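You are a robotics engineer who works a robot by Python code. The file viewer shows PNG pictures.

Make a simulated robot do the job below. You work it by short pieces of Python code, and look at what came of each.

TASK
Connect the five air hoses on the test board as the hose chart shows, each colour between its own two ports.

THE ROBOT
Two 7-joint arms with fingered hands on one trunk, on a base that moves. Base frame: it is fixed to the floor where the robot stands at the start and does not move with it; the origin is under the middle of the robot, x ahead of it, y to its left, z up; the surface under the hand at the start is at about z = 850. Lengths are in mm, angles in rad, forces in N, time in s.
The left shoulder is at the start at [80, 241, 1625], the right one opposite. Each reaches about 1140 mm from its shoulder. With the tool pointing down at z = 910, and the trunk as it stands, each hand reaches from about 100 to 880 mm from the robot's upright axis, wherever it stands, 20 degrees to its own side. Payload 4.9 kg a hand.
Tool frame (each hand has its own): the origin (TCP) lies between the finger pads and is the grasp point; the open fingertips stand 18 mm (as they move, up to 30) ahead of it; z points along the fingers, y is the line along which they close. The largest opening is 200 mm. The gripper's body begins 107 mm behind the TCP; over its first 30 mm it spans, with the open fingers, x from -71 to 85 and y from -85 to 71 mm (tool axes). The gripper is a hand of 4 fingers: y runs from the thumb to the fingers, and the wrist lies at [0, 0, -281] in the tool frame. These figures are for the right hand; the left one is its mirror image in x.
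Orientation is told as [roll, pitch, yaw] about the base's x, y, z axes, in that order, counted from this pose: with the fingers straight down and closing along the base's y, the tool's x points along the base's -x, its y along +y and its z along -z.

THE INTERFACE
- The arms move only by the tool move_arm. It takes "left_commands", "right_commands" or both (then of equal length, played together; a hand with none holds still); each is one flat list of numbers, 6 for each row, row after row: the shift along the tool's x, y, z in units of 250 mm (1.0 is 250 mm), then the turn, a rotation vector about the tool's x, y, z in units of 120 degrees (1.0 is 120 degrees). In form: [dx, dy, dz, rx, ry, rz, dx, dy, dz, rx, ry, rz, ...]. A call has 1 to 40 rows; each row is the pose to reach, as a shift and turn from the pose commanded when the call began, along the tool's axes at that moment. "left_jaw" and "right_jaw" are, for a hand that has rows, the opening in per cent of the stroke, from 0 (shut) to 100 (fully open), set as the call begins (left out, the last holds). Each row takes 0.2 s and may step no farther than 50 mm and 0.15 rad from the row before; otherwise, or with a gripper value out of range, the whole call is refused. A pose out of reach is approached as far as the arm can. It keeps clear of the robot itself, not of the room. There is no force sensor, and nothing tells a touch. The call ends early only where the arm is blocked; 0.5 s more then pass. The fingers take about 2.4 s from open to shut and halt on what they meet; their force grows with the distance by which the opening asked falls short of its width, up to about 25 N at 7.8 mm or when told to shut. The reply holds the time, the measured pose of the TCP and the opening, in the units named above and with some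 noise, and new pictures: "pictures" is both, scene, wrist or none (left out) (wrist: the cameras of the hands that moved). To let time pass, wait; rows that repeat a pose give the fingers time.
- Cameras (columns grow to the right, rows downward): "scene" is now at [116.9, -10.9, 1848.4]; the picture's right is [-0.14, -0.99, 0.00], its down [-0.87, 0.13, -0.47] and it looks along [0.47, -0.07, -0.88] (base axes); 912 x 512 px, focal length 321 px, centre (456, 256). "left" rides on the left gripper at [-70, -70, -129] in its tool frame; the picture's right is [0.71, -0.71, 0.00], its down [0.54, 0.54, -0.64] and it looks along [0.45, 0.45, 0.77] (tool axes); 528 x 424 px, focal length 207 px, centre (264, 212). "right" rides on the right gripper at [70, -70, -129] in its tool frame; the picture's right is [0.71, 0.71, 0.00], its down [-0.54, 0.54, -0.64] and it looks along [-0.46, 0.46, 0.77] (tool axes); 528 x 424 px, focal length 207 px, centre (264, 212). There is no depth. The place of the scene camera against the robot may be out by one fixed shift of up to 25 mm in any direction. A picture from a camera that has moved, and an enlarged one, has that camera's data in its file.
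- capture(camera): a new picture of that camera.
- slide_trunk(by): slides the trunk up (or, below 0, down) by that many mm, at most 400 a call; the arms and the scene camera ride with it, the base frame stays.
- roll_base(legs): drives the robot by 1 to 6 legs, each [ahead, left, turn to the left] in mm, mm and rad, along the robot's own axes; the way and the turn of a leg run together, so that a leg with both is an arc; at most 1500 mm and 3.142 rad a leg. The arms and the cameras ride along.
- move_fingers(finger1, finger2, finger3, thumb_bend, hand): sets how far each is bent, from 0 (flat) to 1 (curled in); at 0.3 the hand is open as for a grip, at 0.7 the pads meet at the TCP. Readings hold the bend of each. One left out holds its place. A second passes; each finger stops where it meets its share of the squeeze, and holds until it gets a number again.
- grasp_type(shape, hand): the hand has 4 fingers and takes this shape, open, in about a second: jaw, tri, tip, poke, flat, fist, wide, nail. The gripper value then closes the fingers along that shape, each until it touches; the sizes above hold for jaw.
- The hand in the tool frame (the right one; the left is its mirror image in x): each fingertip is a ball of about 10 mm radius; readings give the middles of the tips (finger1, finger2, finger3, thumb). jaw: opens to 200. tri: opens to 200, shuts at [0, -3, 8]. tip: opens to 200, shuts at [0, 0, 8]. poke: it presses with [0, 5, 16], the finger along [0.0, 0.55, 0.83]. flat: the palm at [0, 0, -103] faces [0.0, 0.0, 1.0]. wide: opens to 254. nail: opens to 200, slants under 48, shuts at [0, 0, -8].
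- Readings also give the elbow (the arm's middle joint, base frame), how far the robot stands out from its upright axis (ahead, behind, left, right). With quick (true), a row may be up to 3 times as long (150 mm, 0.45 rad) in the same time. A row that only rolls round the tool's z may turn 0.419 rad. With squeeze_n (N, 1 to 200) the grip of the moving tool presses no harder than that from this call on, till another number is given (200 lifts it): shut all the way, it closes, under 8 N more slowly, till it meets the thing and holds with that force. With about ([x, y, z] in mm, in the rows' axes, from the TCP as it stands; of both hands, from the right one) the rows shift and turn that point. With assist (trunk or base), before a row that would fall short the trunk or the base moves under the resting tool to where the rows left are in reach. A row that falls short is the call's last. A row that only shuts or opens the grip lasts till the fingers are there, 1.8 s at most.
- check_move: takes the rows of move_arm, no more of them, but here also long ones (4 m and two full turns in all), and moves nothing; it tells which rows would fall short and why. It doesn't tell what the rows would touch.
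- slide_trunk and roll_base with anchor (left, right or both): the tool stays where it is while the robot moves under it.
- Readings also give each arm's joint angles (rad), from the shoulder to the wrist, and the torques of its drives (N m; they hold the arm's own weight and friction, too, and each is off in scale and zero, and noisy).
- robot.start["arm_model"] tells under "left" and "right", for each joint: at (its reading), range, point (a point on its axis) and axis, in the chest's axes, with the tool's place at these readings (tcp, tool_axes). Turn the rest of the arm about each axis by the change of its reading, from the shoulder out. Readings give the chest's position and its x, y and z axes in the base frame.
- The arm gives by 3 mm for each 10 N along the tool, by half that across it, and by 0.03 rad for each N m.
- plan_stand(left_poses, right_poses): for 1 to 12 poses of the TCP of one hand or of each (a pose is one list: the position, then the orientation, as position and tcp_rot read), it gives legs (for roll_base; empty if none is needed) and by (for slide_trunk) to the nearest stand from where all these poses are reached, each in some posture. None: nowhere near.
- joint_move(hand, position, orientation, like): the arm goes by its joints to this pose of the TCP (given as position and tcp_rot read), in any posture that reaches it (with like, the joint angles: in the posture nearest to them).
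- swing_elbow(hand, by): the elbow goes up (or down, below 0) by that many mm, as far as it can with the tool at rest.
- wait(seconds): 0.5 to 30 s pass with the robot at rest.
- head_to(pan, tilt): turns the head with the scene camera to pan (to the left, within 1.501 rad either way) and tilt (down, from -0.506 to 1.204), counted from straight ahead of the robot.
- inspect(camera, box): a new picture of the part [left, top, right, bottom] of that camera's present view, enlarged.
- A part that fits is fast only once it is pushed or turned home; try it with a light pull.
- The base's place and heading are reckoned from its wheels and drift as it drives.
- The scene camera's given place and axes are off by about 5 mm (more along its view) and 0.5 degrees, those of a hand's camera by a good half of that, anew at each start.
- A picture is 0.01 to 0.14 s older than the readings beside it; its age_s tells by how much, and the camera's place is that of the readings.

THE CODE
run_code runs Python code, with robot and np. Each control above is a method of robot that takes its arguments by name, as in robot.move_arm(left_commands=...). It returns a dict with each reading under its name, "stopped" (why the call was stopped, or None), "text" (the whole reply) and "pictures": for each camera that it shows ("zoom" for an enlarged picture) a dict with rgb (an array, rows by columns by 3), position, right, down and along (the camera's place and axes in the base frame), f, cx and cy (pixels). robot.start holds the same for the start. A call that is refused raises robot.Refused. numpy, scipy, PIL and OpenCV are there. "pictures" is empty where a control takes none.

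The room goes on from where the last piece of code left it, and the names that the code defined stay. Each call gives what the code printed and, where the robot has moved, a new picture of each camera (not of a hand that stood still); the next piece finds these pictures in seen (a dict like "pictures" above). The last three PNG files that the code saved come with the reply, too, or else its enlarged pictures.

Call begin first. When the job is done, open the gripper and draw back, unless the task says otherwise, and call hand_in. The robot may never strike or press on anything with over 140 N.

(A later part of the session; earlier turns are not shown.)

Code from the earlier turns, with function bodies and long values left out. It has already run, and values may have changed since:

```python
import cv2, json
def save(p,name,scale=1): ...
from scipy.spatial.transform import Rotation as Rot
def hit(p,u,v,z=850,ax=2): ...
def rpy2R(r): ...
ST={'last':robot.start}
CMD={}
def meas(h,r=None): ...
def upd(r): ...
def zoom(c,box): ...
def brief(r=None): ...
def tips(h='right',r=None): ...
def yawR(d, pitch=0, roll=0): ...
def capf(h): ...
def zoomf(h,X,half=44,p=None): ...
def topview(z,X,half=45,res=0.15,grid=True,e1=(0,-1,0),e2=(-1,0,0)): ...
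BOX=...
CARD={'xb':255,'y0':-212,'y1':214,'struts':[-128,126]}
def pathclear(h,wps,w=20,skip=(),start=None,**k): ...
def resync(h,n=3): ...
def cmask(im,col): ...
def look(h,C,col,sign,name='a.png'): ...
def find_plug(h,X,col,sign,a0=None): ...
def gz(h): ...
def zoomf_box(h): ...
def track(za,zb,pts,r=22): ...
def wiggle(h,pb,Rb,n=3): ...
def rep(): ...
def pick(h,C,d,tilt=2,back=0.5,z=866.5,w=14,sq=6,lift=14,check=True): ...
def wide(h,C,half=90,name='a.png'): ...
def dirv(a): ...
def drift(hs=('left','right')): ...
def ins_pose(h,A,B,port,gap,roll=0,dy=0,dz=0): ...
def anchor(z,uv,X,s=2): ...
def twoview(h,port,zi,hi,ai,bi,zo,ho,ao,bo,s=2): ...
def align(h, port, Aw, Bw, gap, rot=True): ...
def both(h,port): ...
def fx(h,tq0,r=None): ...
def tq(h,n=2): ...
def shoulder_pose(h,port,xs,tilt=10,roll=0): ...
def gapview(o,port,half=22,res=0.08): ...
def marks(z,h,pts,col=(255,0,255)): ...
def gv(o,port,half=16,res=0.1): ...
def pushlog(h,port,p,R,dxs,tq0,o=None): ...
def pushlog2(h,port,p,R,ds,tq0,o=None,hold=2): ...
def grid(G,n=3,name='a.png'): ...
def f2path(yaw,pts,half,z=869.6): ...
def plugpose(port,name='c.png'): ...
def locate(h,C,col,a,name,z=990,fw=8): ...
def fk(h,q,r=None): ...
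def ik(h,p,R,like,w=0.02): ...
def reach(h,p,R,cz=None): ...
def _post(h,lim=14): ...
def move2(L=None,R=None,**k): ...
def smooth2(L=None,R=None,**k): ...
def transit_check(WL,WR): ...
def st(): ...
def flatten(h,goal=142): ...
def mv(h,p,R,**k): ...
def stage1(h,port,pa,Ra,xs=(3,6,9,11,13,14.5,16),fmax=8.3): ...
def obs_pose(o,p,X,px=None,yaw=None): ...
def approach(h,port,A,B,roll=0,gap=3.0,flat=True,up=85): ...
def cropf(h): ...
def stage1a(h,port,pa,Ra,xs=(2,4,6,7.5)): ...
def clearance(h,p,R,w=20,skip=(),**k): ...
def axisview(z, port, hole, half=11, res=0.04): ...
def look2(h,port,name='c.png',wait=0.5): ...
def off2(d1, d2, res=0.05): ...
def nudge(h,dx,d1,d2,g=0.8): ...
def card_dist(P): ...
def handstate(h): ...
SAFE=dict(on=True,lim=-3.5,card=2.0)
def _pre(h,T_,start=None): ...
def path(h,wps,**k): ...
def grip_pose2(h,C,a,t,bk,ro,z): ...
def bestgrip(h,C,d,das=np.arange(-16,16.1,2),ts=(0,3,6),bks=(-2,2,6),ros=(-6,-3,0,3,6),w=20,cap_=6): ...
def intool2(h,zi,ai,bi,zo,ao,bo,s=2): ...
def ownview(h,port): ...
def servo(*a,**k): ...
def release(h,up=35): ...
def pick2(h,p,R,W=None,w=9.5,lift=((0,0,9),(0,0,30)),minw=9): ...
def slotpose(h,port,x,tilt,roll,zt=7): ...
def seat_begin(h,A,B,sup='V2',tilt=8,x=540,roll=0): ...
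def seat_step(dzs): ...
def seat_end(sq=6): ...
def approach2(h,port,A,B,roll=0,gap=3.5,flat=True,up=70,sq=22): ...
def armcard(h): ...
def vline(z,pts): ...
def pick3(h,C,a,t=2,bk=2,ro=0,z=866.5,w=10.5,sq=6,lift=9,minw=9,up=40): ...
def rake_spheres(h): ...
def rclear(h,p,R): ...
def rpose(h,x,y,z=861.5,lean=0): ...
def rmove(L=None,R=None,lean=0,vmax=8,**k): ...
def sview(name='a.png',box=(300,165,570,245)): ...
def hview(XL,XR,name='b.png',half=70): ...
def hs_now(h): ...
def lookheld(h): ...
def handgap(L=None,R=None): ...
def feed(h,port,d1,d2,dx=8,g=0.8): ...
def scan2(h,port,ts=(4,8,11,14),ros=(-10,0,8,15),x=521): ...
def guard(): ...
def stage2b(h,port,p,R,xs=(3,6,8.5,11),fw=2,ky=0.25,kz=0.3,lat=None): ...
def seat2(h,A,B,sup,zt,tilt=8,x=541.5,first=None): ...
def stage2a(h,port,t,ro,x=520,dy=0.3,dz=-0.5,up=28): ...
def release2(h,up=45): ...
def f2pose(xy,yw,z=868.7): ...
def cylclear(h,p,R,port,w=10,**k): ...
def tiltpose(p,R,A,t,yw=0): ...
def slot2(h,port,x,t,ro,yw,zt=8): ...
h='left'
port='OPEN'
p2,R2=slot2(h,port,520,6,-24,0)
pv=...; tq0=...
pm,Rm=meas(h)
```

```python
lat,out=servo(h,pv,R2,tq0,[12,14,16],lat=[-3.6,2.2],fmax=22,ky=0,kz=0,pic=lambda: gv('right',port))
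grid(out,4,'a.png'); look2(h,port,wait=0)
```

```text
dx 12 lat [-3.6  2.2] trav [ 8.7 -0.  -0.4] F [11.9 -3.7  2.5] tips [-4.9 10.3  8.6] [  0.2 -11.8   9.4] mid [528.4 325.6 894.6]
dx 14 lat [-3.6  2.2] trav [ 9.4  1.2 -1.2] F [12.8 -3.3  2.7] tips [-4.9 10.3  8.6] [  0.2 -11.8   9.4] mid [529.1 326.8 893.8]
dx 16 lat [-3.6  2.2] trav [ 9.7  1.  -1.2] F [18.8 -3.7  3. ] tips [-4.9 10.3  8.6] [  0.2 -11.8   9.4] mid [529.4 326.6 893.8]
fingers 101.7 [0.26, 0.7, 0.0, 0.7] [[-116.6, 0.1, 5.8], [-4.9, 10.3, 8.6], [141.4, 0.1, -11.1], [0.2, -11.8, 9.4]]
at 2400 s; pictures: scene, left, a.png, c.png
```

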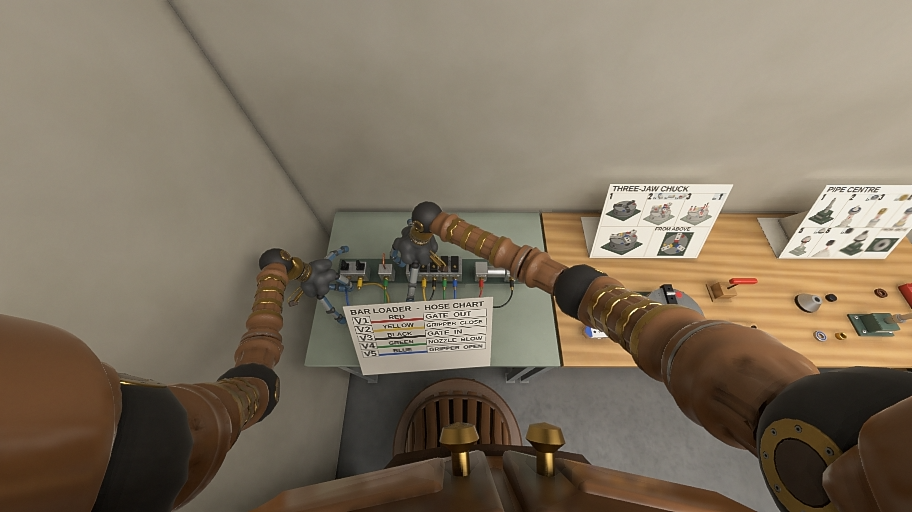

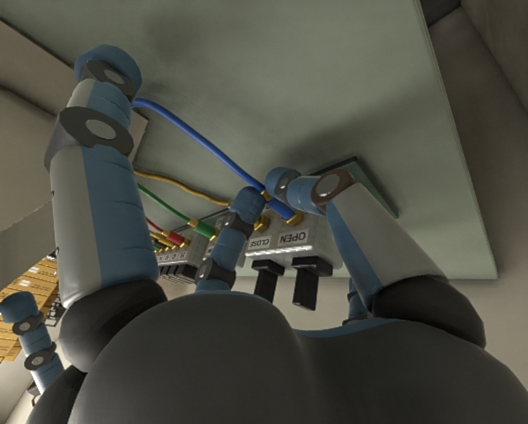

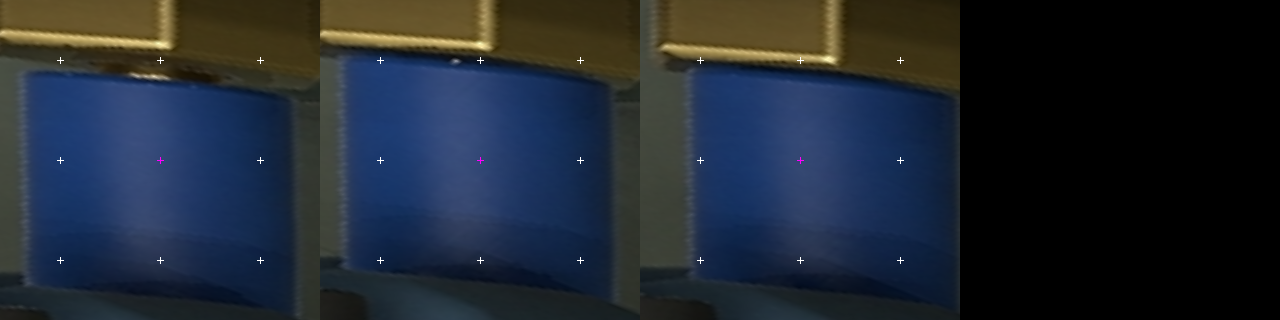

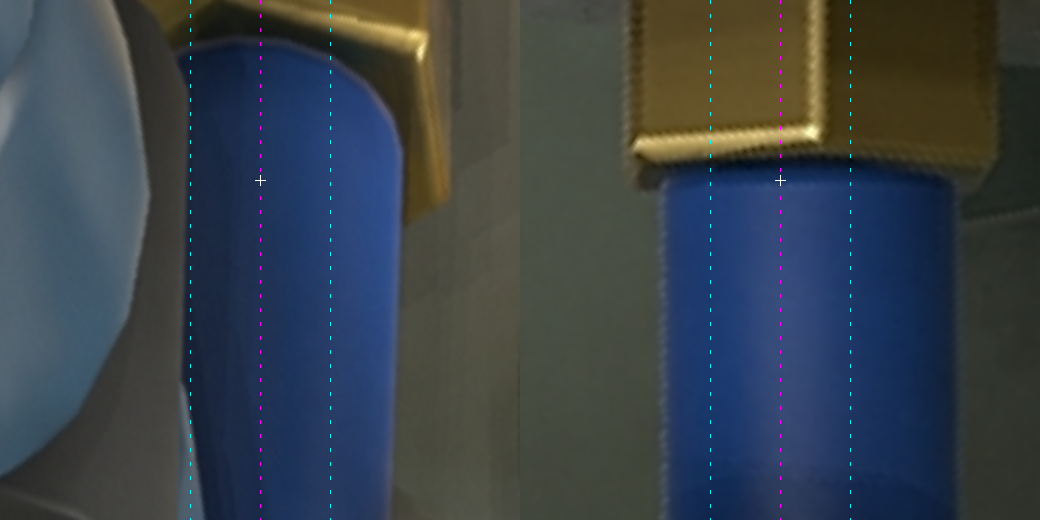

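```python
lat,out=servo(h,pv,R2,tq0,[17],lat=[-3.2,2.0],fmax=26,ky=0,kz=0,pic=lambda: gv('right',port))
lat,out2=servo(h,pv,R2,tq0,[8,4,1,-1],lat=[-1.0,1.0],fmax=24,ky=0,kz=0,pic=lambda: gv('right',port))
grid(out+out2[1:],4,'a.png')
```

```text
dx 17 lat [-3.2  2. ] trav [ 9.8  0.9 -1.1] F [20.7 -4.6  2.2] tips [-4.9 10.3  8.6] [  0.2 -11.8   9.4] mid [529.5 326.5 893.9]
dx 8 lat [-1.  1.] trav [ 8.3  0.2 -0.2] F [-2.2  1.8 -0.8] tips [-4.4 10.3  7.9] [  0.2 -11.8   9.4] mid [528.3 325.9 895.1]
dx 4 lat [-1.  1.] trav [ 7.5  1.4 -0.2] F [-8.7  1.2  0.1] tips [-3.3 10.   7.5] [  0.2 -11.8   9.4] mid [528.1 327.4 895.3]
dx 1 lat [-1.  1.] trav [ 5.  -0.4 -0.5] F [-9.9  0.4 -0.3] tips [0.4 9.7 8. ] [  0.2 -11.8   9.4] mid [527.4 325.7 894.9]
dx -1 lat [-1.  1.] trav [ 3.5 -0.9 -0.1] F [-11.    0.2  -0.5] tips [ 1.6 10.4  7.9] [  0.2 -11.8   9.4] mid [526.5 324.9 895.5]
at 2406 s; pictures: scene, left, a.png
```

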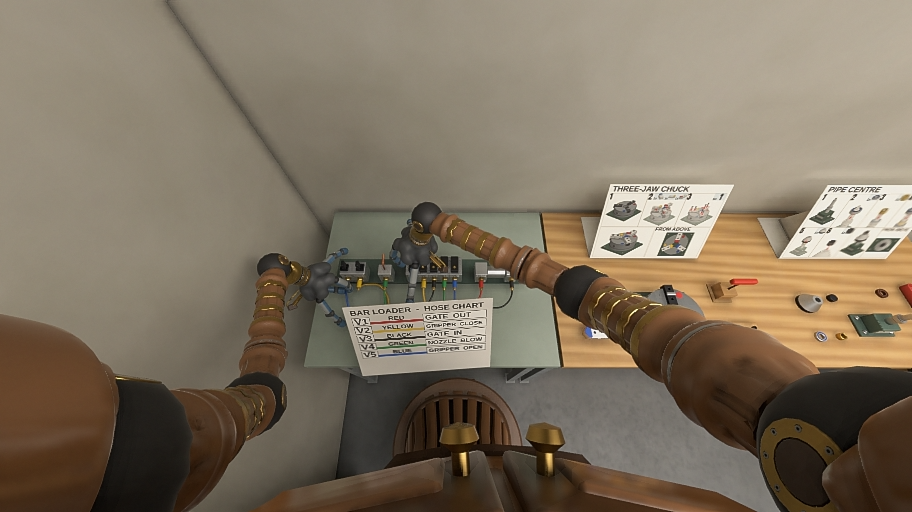

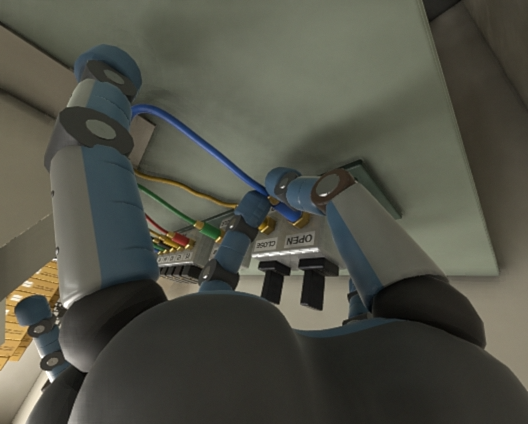

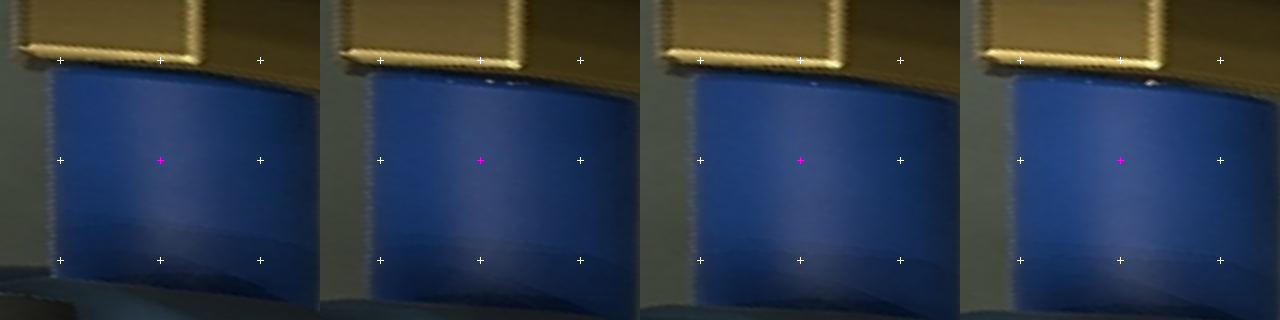

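```python
lat,out=servo(h,pv,R2,tq0,[7,12,7.5],lat=[-1.5,1.0],fmax=24,ky=0,kz=0)
SAFE['on']=False
try:
    pm,Rm=meas(h); R=CMD[h][1]; u=-R[:,2]; pm=pm+[-1.0,0.2,0.5]
    path(h,[(pm,R)],step=4,verbose=False); path(h,[(pm,R)]*3+[(pm+3*u,R),(pm+35*u,R)],step=9,jaw=9,squeeze_n=30,verbose=False)
finally: SAFE['on']=True
BOX['plugOPEN']=(525,562,317,333,888,904)
W1=(CMD[h][0]+[15,-5,60],yawR(-180,roll=-15)); W2=(np.array([590,300,1080.]),yawR(-180,roll=-8))
print(pathclear(h,[W1,W2],18))
smooth2(L=W1,vmax=12,wmax=0.05); plugpose(port); brief()
```

```text
dx 7 lat [-1.5  1. ] trav [ 4.2  0.4 -1.6] F [ 5.4  1.7 -0.6] tips [ 1.6 10.4  7.9] [  0.2 -11.8   9.4] mid [527.2 326.2 894. ]
dx 12 lat [-1.5  1. ] trav [ 7.5  0.3 -0.5] F [13.2 -0.2  1. ] tips [-2.8  9.5  8.7] [  0.2 -11.8   9.4] mid [528.3 326.3 894.4]
dx 7.5 lat [-1.5  1. ] trav [ 5.8  0.7 -0.8] F [ 3.1  1.6 -1. ] tips [-2.8  9.5  8.7] [  0.2 -11.8   9.4] mid [526.6 326.6 894.1]
[(19.2, 'plugOPEN', 'th'), (27.1, 'jaws', 'f3'), (31.7, 'leftwall', 'wrist'), (36.0, 'plugCLOSE', 'f2')]
[-81.56 116.   208.28] [ -36.34 -344.39  221.03]
left_elbow [136.6, 309.7, 1337.4]; right_elbow [330.0, -313.3, 1386.4]; stands out [737.0, 300.0, 550.0, 326.0]; robot x, y, heading [1.8, -81.2, 0.001]; chest position [6.0, -76.6, 1758.9];
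at 2415 s; pictures: scene, left, c.png
```

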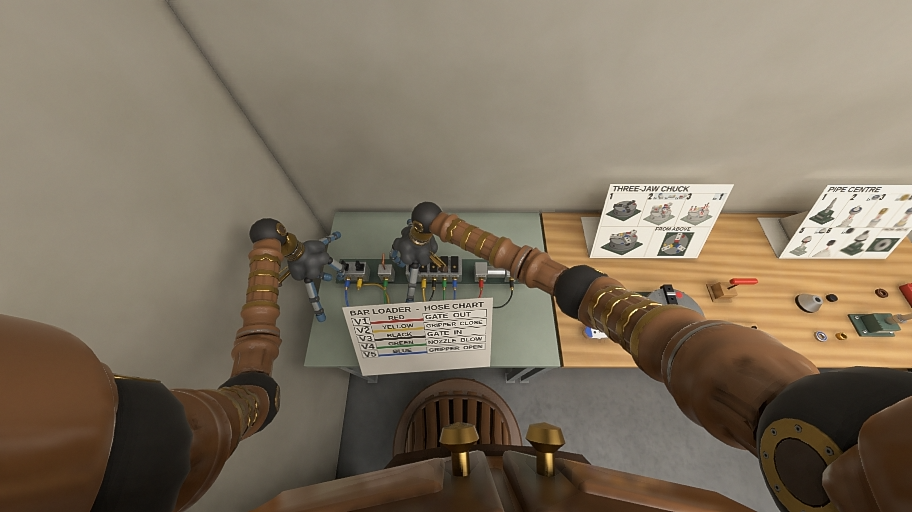

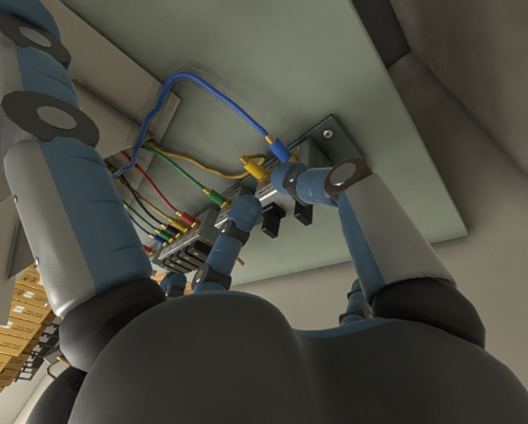

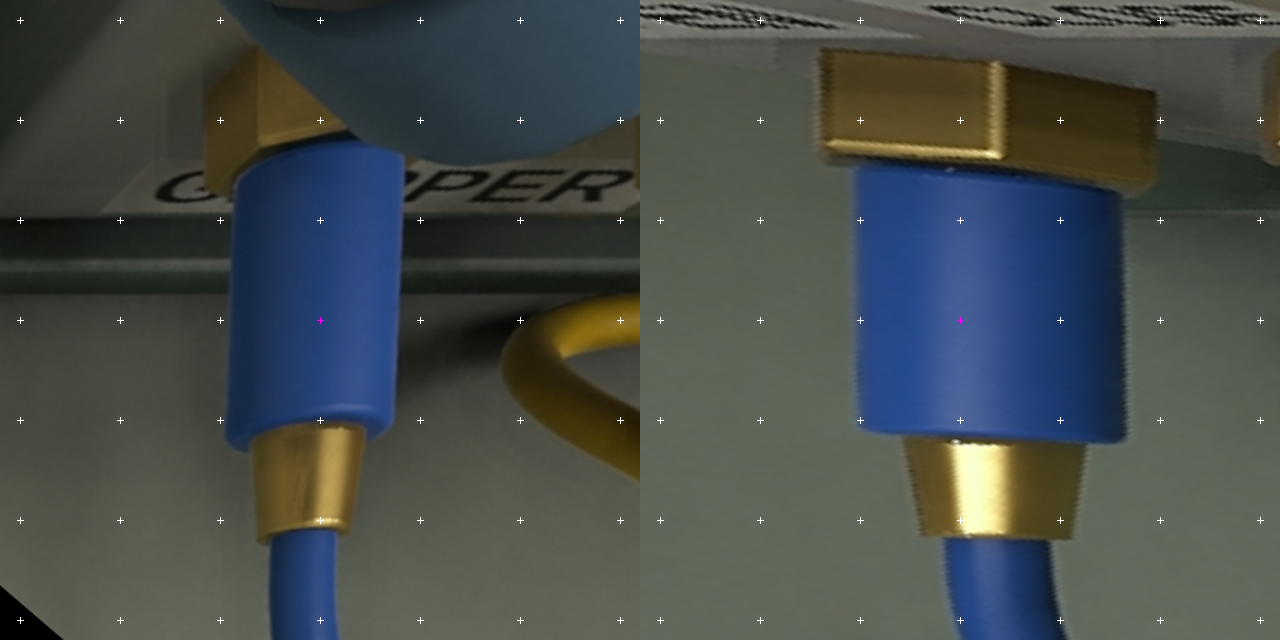

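```python
print({k:robot.start[k] for k in robot.start if k not in('pictures','arm_model','text')})
print(pathclear('left',[W2],18))
smooth2(L=W2,vmax=14,wmax=0.06)
Rr=(np.array([600,-40,1080.]),yawR(0)); print(pathclear('right',[Rr],18))
smooth2(R=Rr,vmax=16,wmax=0.06)
pl=capf('left'); pr=capf('right')
save(dict(rgb=topview(pr,np.array([450,-70,856.]),220,0.45,grid=False)),'a.png'); save(dict(rgb=topview(pl,np.array([450,180,856.]),220,0.45,grid=False)),'b.png')
```

```text
{'stopped': None, 'clock': 0.0, 'left_position': [693.9, 411.5, 1159.0], 'left_tcp_rot': [-0.001, 0.0, 0.0], 'left_gripper_width': 200.1, 'left_shape': 'jaw', 'left_bend': [0.3, 0.3, 0.3, 0.3], 'left_fingertips': [[-109.5, 0.0, 8.0], [-0.1, 110.1, 8.1], [110.2, 0.3, 8.2], [0.0, -110.1, 8.2]], 'left_joint angles': [0.857, 0.682, -0.867, 1.607, 0.564, -2.019, 1.724], 'left_joint torques': [-1.25, 28.89, 9.15, 8.15, -0.05, -0.15, 0.23], 'left_elbow': [302.6, 448.3, 1294.2], 'right_position': [748.4, -336.3, 1186.8], 'right_tcp_rot': [0.0, 0.002, 0.0], 'right_gripper_width': 200.2, 'right_shape': 'jaw', 'right_bend': [0.3, 0.3, 0.3, 0.3], 'right_fingertips': [[108.1, 0.7, 8.3], [0.2, 108.4, 7.6], [-109.0, 0.2, 8.3], [0.2, -110.4, 7.8]], 'right_joint angles': [0.635, 0.761, -0.78, 1.499, 0.569, -2.019, -1.312], 'right_joint torques': [0.8, 32.36, 4.03, 14.55, 0.1, 0.02, -0.15], 'right_elbow': [361.5, -418.0, 1321.8], 'trunk travel left (down, up)': [-643.0, 197.0], 'robot x, y, heading': [-0.8, 0.1, -0.002], 'stands out': [869.0, 300.0, 533.0, 495.0], 'chest position': [8.3, 0.7, 1625.6], 'chest axes': [[1.0, 0.0, -0.0048], [0.0, 1.0, -0.0002], [0.0048, 0.0002, 1.0]], 'head pan, tilt': [-0.145, 1.072]}
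[(36.9, 'jaws', 'th'), (56.4, 'grip', 'th'), (65.4, 'card', 'f1'), (71.1, 'plugOPEN', 'th')]
[(35.3, 'card', 'f1'), (43.4, 'coil', 'th'), (64.4, 'man', 'th'), (71.8, 'tube2', 'f2')]
at 2421 s; pictures: scene, right, left, a.png, b.png
```

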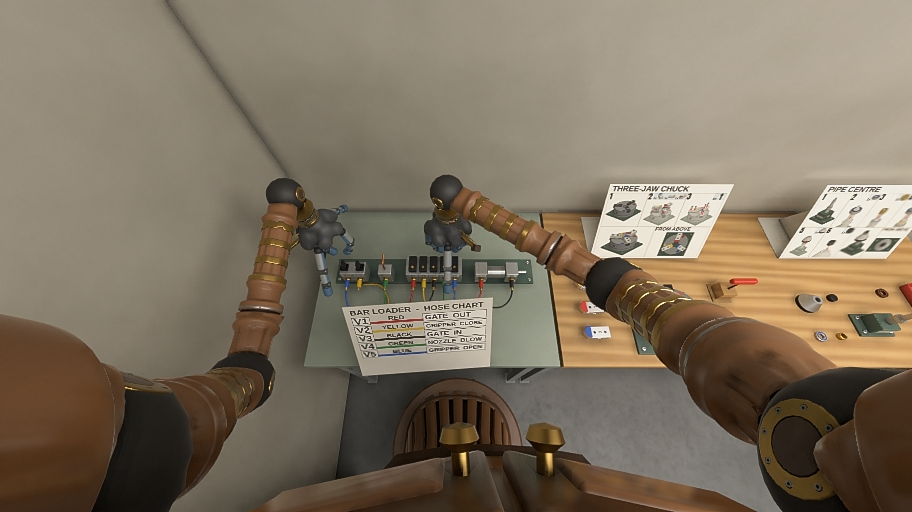

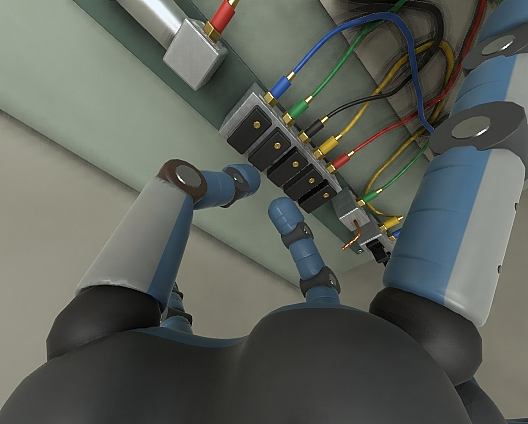

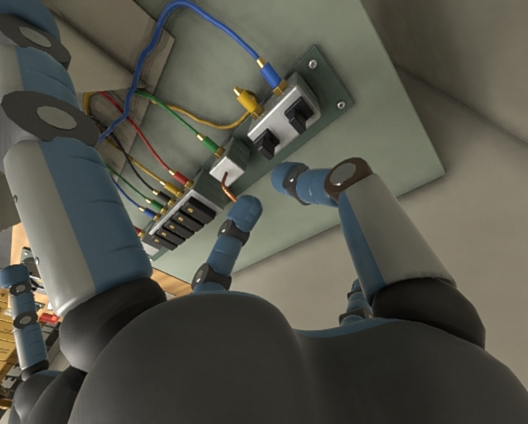

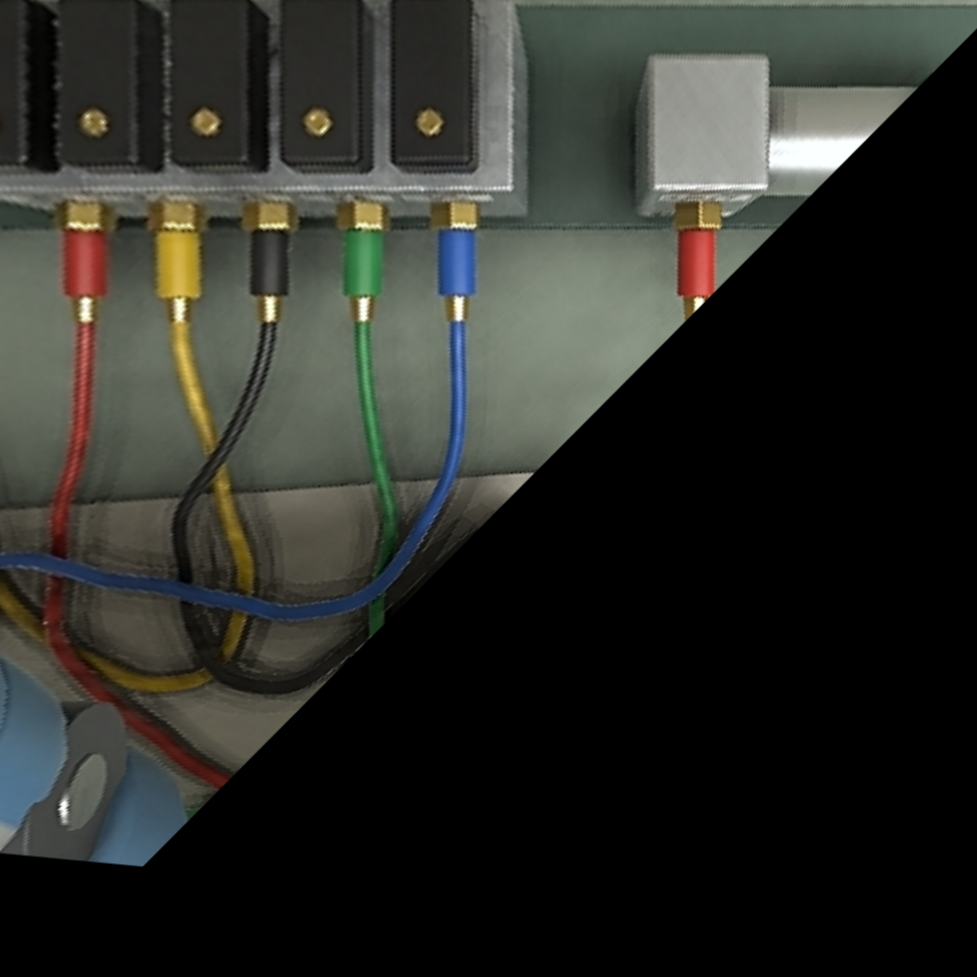

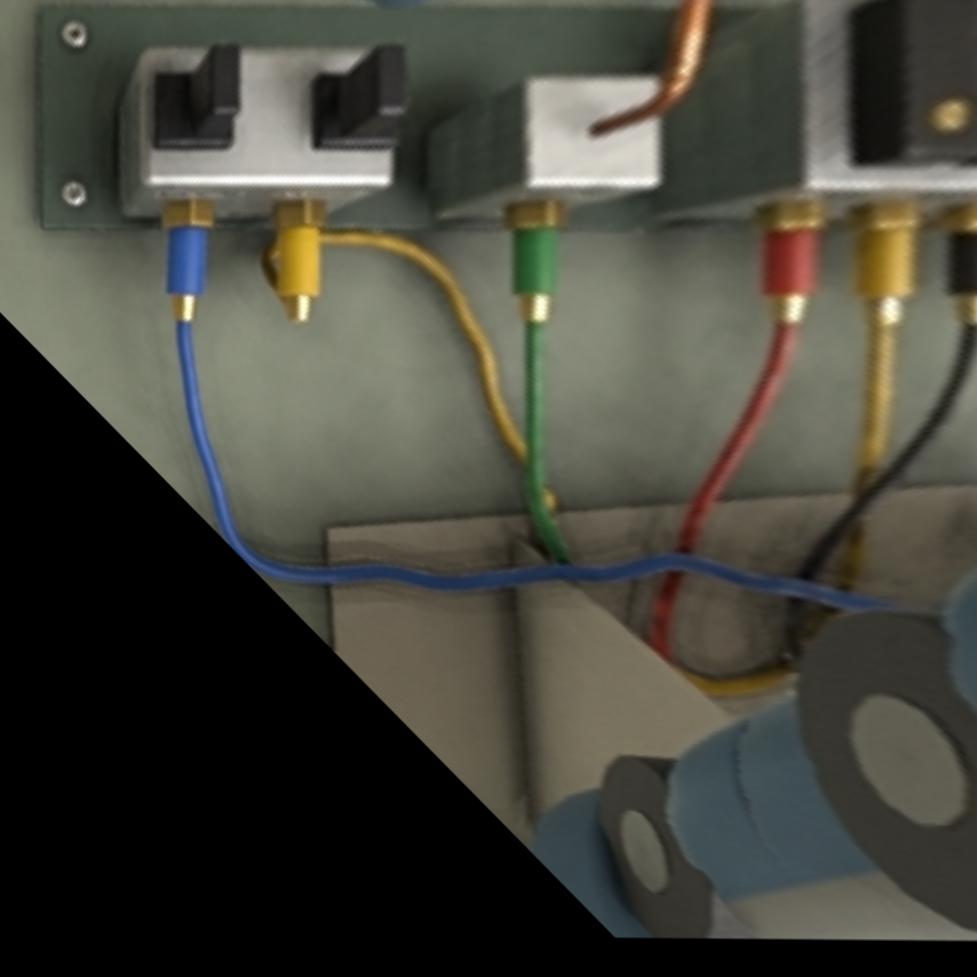

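```python
LP=(np.array([680,290,1200.]),yawR(-180,roll=0)); RP=(np.array([620,-300,1200.]),yawR(0))
print(pathclear('left',[LP],18),pathclear('right',[(np.array([620,-40,1200.]),yawR(0)),RP],18),reach('left',*LP),reach('right',*RP))
smooth2(L=LP,R=(np.array([620,-60,1200.]),yawR(0)),vmax=16,wmax=0.06); smooth2(R=RP,vmax=22); brief()
s0=robot.start['pictures']['scene']; save(s0,'a.png',2)
zc=zoom('scene',(300,250,540,390)); save(zc,'b.png')
```

```text
[(57.5, 'backwall', 'f3'), (65.4, 'card', 'f1'), (87.9, 'jaws', 'th'), (119.6, 'tube2', 'f2')] [(31.6, 'card', 'f1'), (113.5, 'coil', 'f2'), (117.5, 'backwall', 'f3'), (134.5, 'man', 'f2')] 673.8320636089717 608.8382090290114
left_elbow [274.0, 367.2, 1413.8]; right_elbow [273.0, -532.6, 1416.8]; stands out [840.0, 300.0, 533.0, 543.0]; robot x, y, heading [1.8, -81.2, 0.001]; chest position [7.0, -79.4, 1759.6];
at 2429 s; pictures: scene, right, left, a.png, b.png
```

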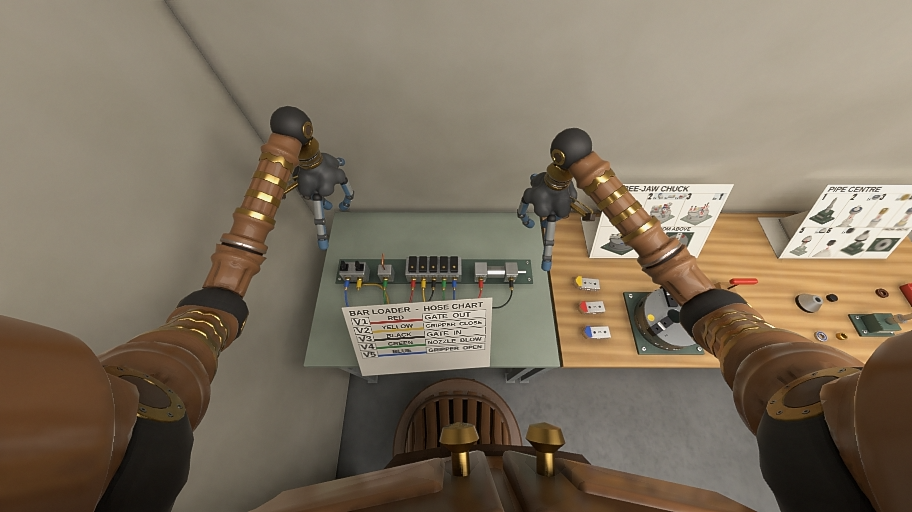

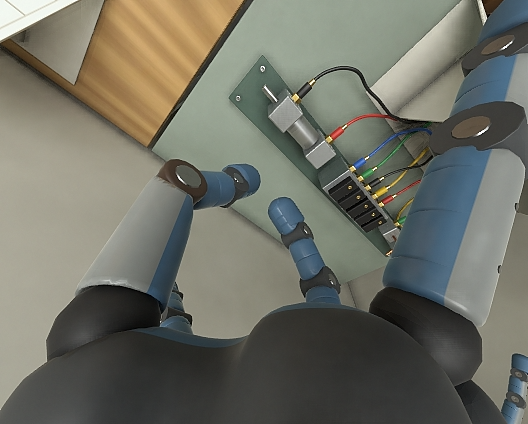

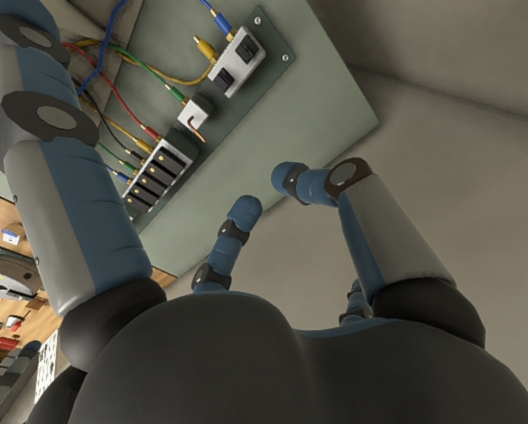

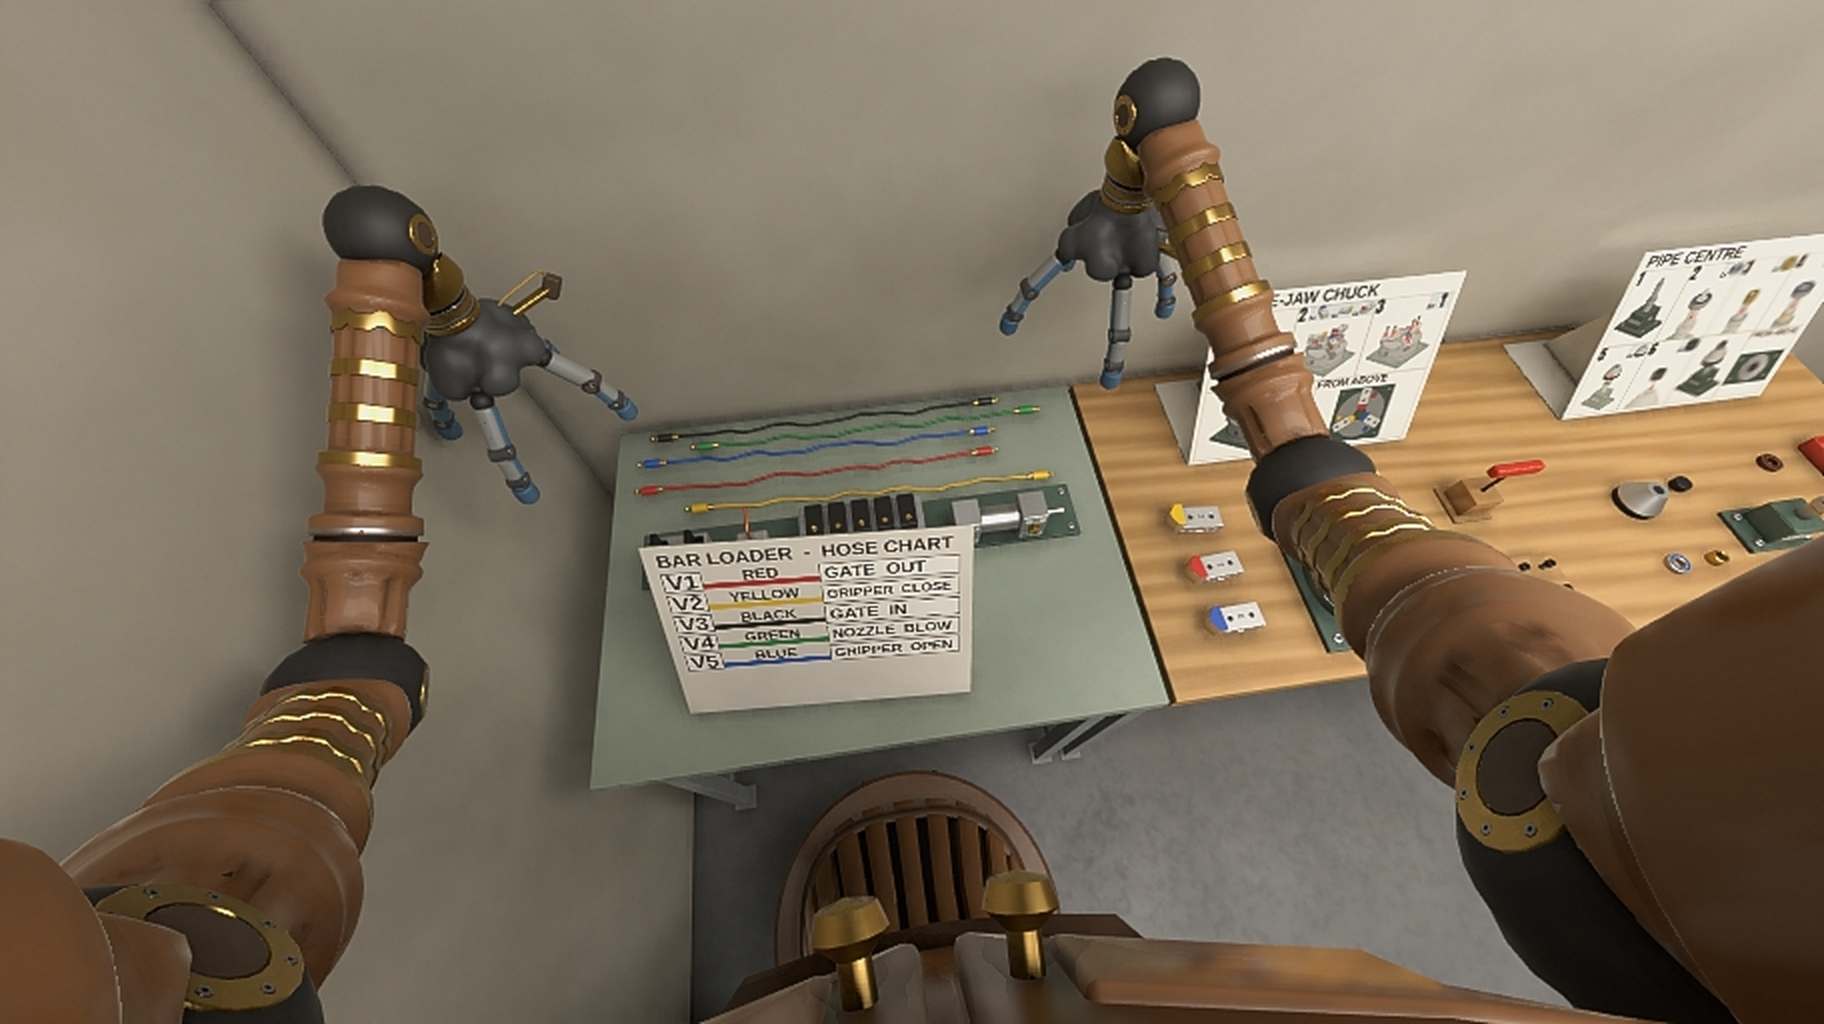

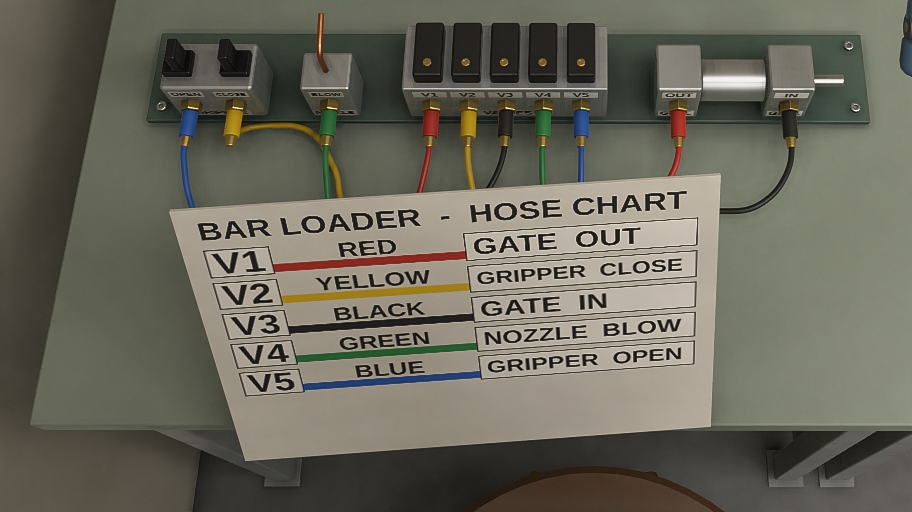

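```python
def cardpts(p,px,s=1):
    return np.array([hit(p,u/s,v/s,z) for (u,v),z in zip(px,(1116,1116,851,851))])
C0=cardpts(s0,[(639,548),(973,526),(691,713),(970,691)],2); C1=cardpts(zc,[(170,210),(720,174),(245,461),(711,428)])
print(np.round(C0)); print(np.round(C1)); print(np.round(C1-C0))
print('table FL start',hit(s0,591/2,788/2,850),'now',hit(zc,31,425,850))
def findcard(name='b.png'):
    z=zoom('scene',(300,240,540,390)); im=np.asarray(z['rgb']).astype(int)
    m=((im[...,0]>135)&(im[...,0]>im[...,1]+2)&(im[...,0]-im[...,2]<38)).astype(np.uint8)
    m=cv2.morphologyEx(m,cv2.MORPH_OPEN,np.ones((3,3),np.uint8)); cs,_=cv2.findContours(m,cv2.RETR_EXTERNAL,cv2.CHAIN_APPROX_NONE); c=max(cs,key=cv2.contourArea)[:,0]
    px=[c[np.argmin(c[:,0]+c[:,1]*0.8)],c[np.argmin(-c[:,0]+c[:,1])],c[np.argmin(c[:,0]-c[:,1]*1.5)],c[np.argmin(-c[:,0]-c[:,1])]]
    P=cardpts(z,px); o=np.asarray(z['rgb']).copy()
    for q in px: cv2.circle(o,tuple(int(t) for t in q),5,(255,0,255),1)
    save(dict(rgb=o),name); d=P[0]-P[1]; print('corners-start',np.round(P-C0)[:,:2].tolist(),'yaw',round(np.degrees(np.arctan2(-d[0],d[1])),1)); return P
P=findcard()
```

```text
[[ 506.  278. 1116.]
 [ 477. -143. 1116.]
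 [ 356.  290.  851.]
 [ 328. -133.  851.]]
[[ 389.  239. 1116.]
 [ 417. -182. 1116.]
 [ 237.  232.  851.]
 [ 265. -192.  851.]]
[[-117.  -39.    0.]
 [ -60.  -39.    0.]
 [-119.  -59.    0.]
 [ -63.  -60.    0.]]
table FL start [271.37 430.4  850.  ] now [268.98 432.42 850.  ]
corners-start [[-117.0, -39.0], [-59.0, -38.0], [-118.0, -58.0], [-61.0, -59.0]] yaw 3.9
at 2429 s; pictures: b.png
```

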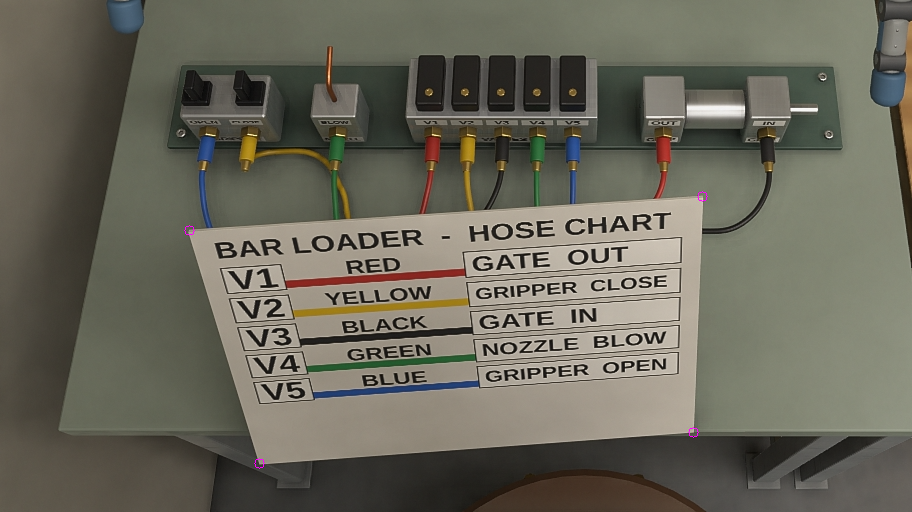

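```python
h='right'; Rq=yawR(0)
WP=[(np.array([420,-330,1100.]),Rq),(np.array([330,-300,1000.]),Rq),(np.array([330,-280,905.]),Rq)]
print(pathclear(h,WP,18),[round(reach(h,*w)) for w in WP])
for yy in (-260,-250,-245,-240): print(yy,clearance(h,[330,yy,905],Rq,18)[:2])
for w in WP: smooth2(R=w,vmax=20)
brief(); resync(h,2); tq0=tq(h,1); print(armcard('right'))
```

```text
[(30.1, 'card', 'f2'), (36.5, 'table', 'f2'), (41.4, 'plugIN', 'f3'), (77.2, 'hexIN', 'f3')] [510, 541, 628]
-260 [(10.2, 'card', 'f2'), (36.5, 'table', 'f2')]
-250 [(0.2, 'card', 'f2'), (36.5, 'table', 'f2')]
-245 [(-4.8, 'card', 'f2'), (36.5, 'table', 'f2')]
-240 [(-9.8, 'card', 'f2'), (36.5, 'table', 'f2')]
left_elbow [274.5, 370.5, 1412.6]; right_elbow [121.5, -576.3, 1392.8]; stands out [840.0, 300.0, 533.0, 588.0]; robot x, y, heading [1.8, -81.2, -0.001]; chest position [6.3, -79.7, 1759.8]; 
118.2
at 2440 s; pictures: scene, right
```

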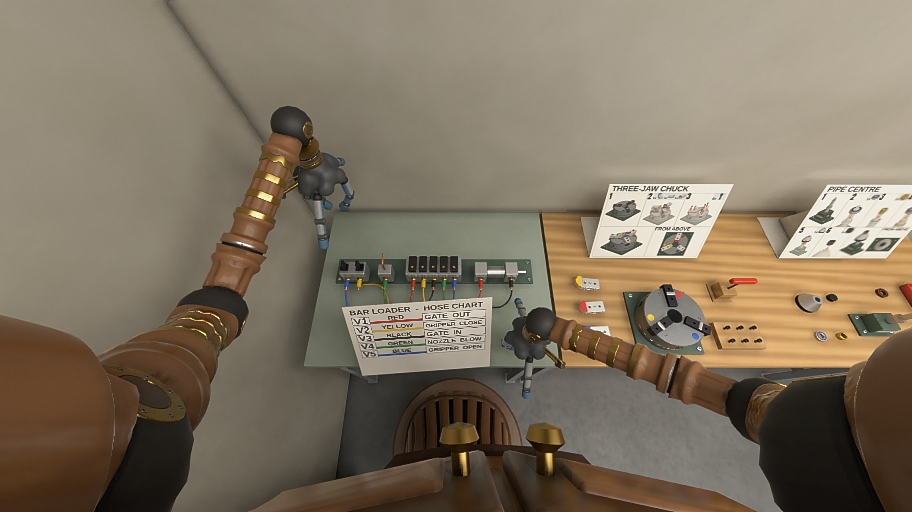

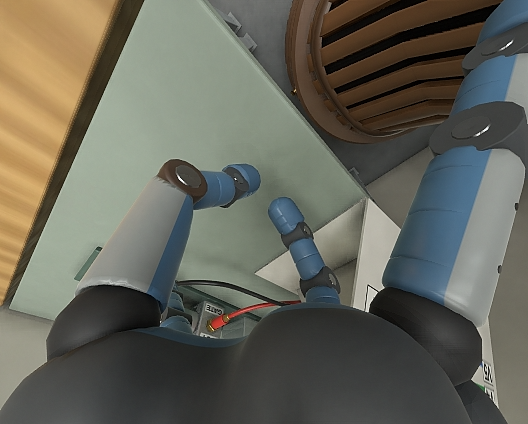

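```python
SAFE['on']=False
mv(h,[330,-255,905],Rq,step=6,verbose=False)
for yy in (-242,-230):
    mv(h,[330,yy,905],Rq,step=3,hold=1); print(np.round(fx(h,tq0),1)); tips(h)
SAFE['on']=True
P=findcard()
```

```text
right at [ 329.4 -243.6  904.7] err [-0.6 -1.6 -0.3] rerr [ 1. -2. -3.] elbow [129.1, -552.7, 1380.7] q [ 1.45  0.64 -2.55  1.71  0.36 -1.18 -0.52]
[0.  0.9 3. ]
tip 19.0 [0.0, 0.67, 0.0, 0.66] [[145.5, -0.3, -13.1], [-0.4, 17.9, 8.1], [-146.6, 0.3, -13.3], [0.1, -19.2, 8.1]]
right at [ 331.  -229.4  906.2] err [1.  0.6 1.2] rerr [ 4. -4. -1.] elbow [131.0, -544.6, 1370.9] q [ 1.45  0.62 -2.55  1.7   0.35 -1.19 -0.52]
[-0.2  1.6  2.1]
tip 18.3 [0.0, 0.67, 0.0, 0.66] [[145.5, -0.3, -13.1], [-0.4, 17.9, 8.1], [-146.6, 0.3, -13.3], [0.1, -19.2, 8.1]]
corners-start [[-117.0, -25.0], [-62.0, -24.0], [-118.0, -44.0], [-64.0, -43.0]] yaw 3.4
at 2444 s; pictures: scene, right, b.png
```

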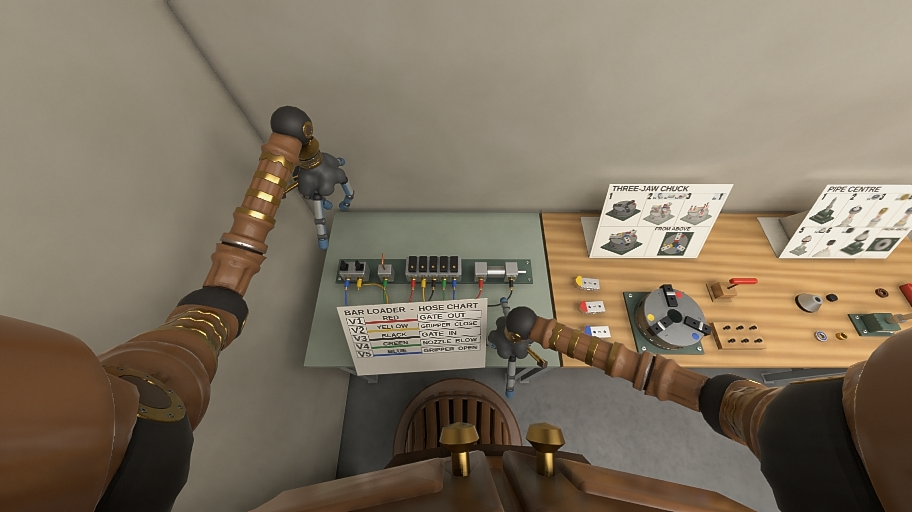

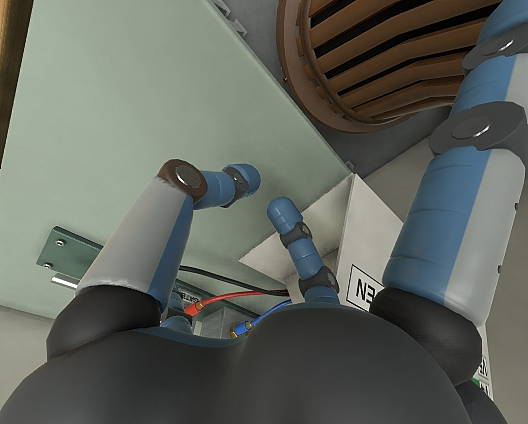

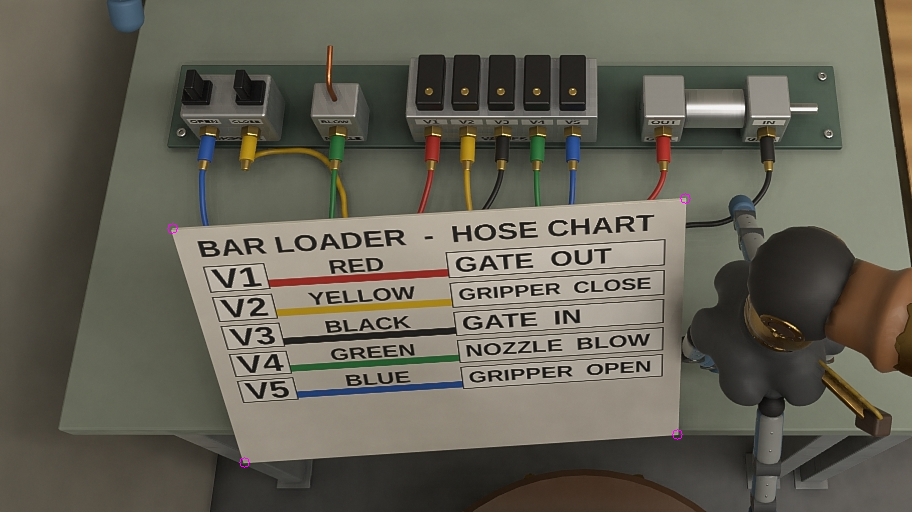

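```python
SAFE['on']=False
for xx,yy in ((333,-215),(336,-199)):
    mv(h,[xx,yy,905],Rq,step=3,hold=1); print(np.round(fx(h,tq0),1))
mv(h,[334,-235,910],Rq,step=8,verbose=False)
SAFE['on']=True
P=findcard()
def setcard(P):
    d=P[0]-P[1]; yw=np.degrees(np.arctan2(-d[0],d[1]))+0.4; CARD['yaw']=float(yw)
    CARD['o']=P[1][:2]+np.array([5,7.])+41*dirv(yw)[:2]; print(CARD)
setcard(P)
```

```text
right at [ 334.2 -215.   905.5] err [1.2 0.  0.5] rerr [ 4. -4. -1.] elbow [135.8, -533.7, 1367.1] q [ 1.43  0.59 -2.53  1.69  0.34 -1.21 -0.51]
[0.7 1.1 1.8]
right at [ 336.6 -199.1  906.1] err [ 0.6 -0.1  1.1] rerr [ 4. -4. -1.] elbow [139.9, -519.7, 1361.6] q [ 1.41  0.56 -2.51  1.68  0.34 -1.23 -0.51]
[0.2 1.6 2.3]
corners-start [[-112.0, 5.0], [-65.0, 6.0], [-113.0, -10.0], [-67.0, -11.0]] yaw 2.2
{'xb': 255, 'y0': -212, 'y1': 214, 'struts': [-121, 131], 'o': array([ 457.15, -128.49]), 'yaw': 2.628250652159229}
at 2449 s; pictures: scene, right, b.png
```

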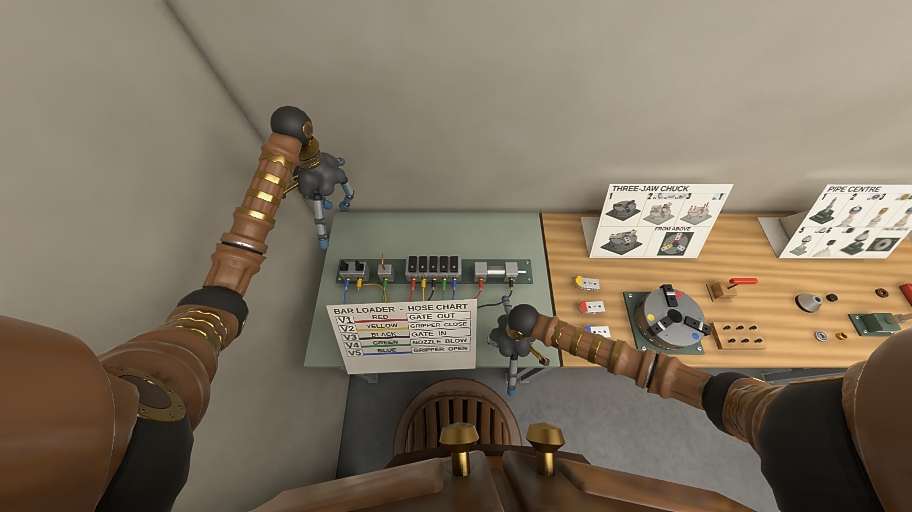

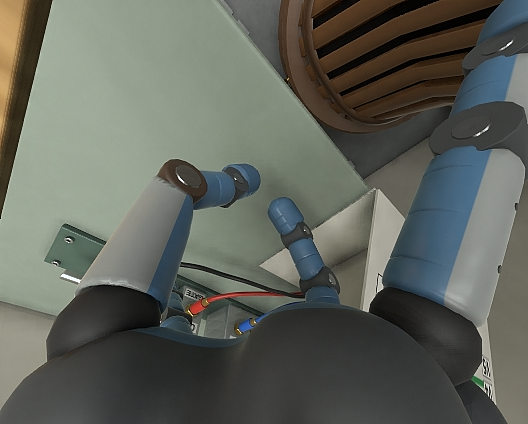

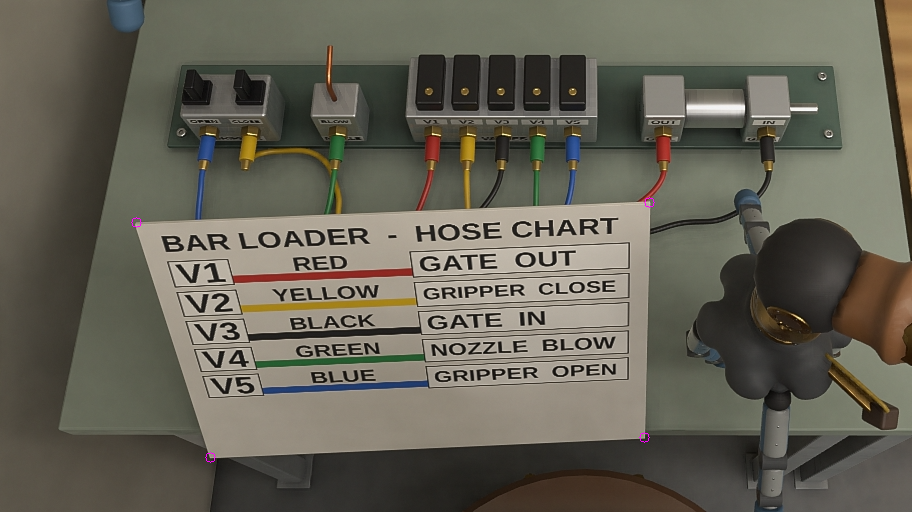

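```python
smooth2(R=([330,-330,1000],Rq),vmax=18)
r=robot.head_to(pan=-1.5,tilt=1.0); save(r['pictures']['scene'],'a.png')
r=robot.head_to(pan=1.5,tilt=1.0); save(r['pictures']['scene'],'b.png')
r=upd(robot.head_to(pan=0,tilt=1.1))
Rp=yawR(-90,pitch=-28)
print(robot.plan_stand(right_poses=[[255,110,905]+[float(x) for x in Rot.from_matrix(Rp@rpy2R([0,0,0]).T).as_euler('xyz')],[345,110,905]+[float(x) for x in Rot.from_matrix(Rp@rpy2R([0,0,0]).T).as_euler('xyz')]])['text'][:400])
```

```text
legs: []
by: -100.0
at 2459 s; pictures: scene, right, a.png, b.png
```

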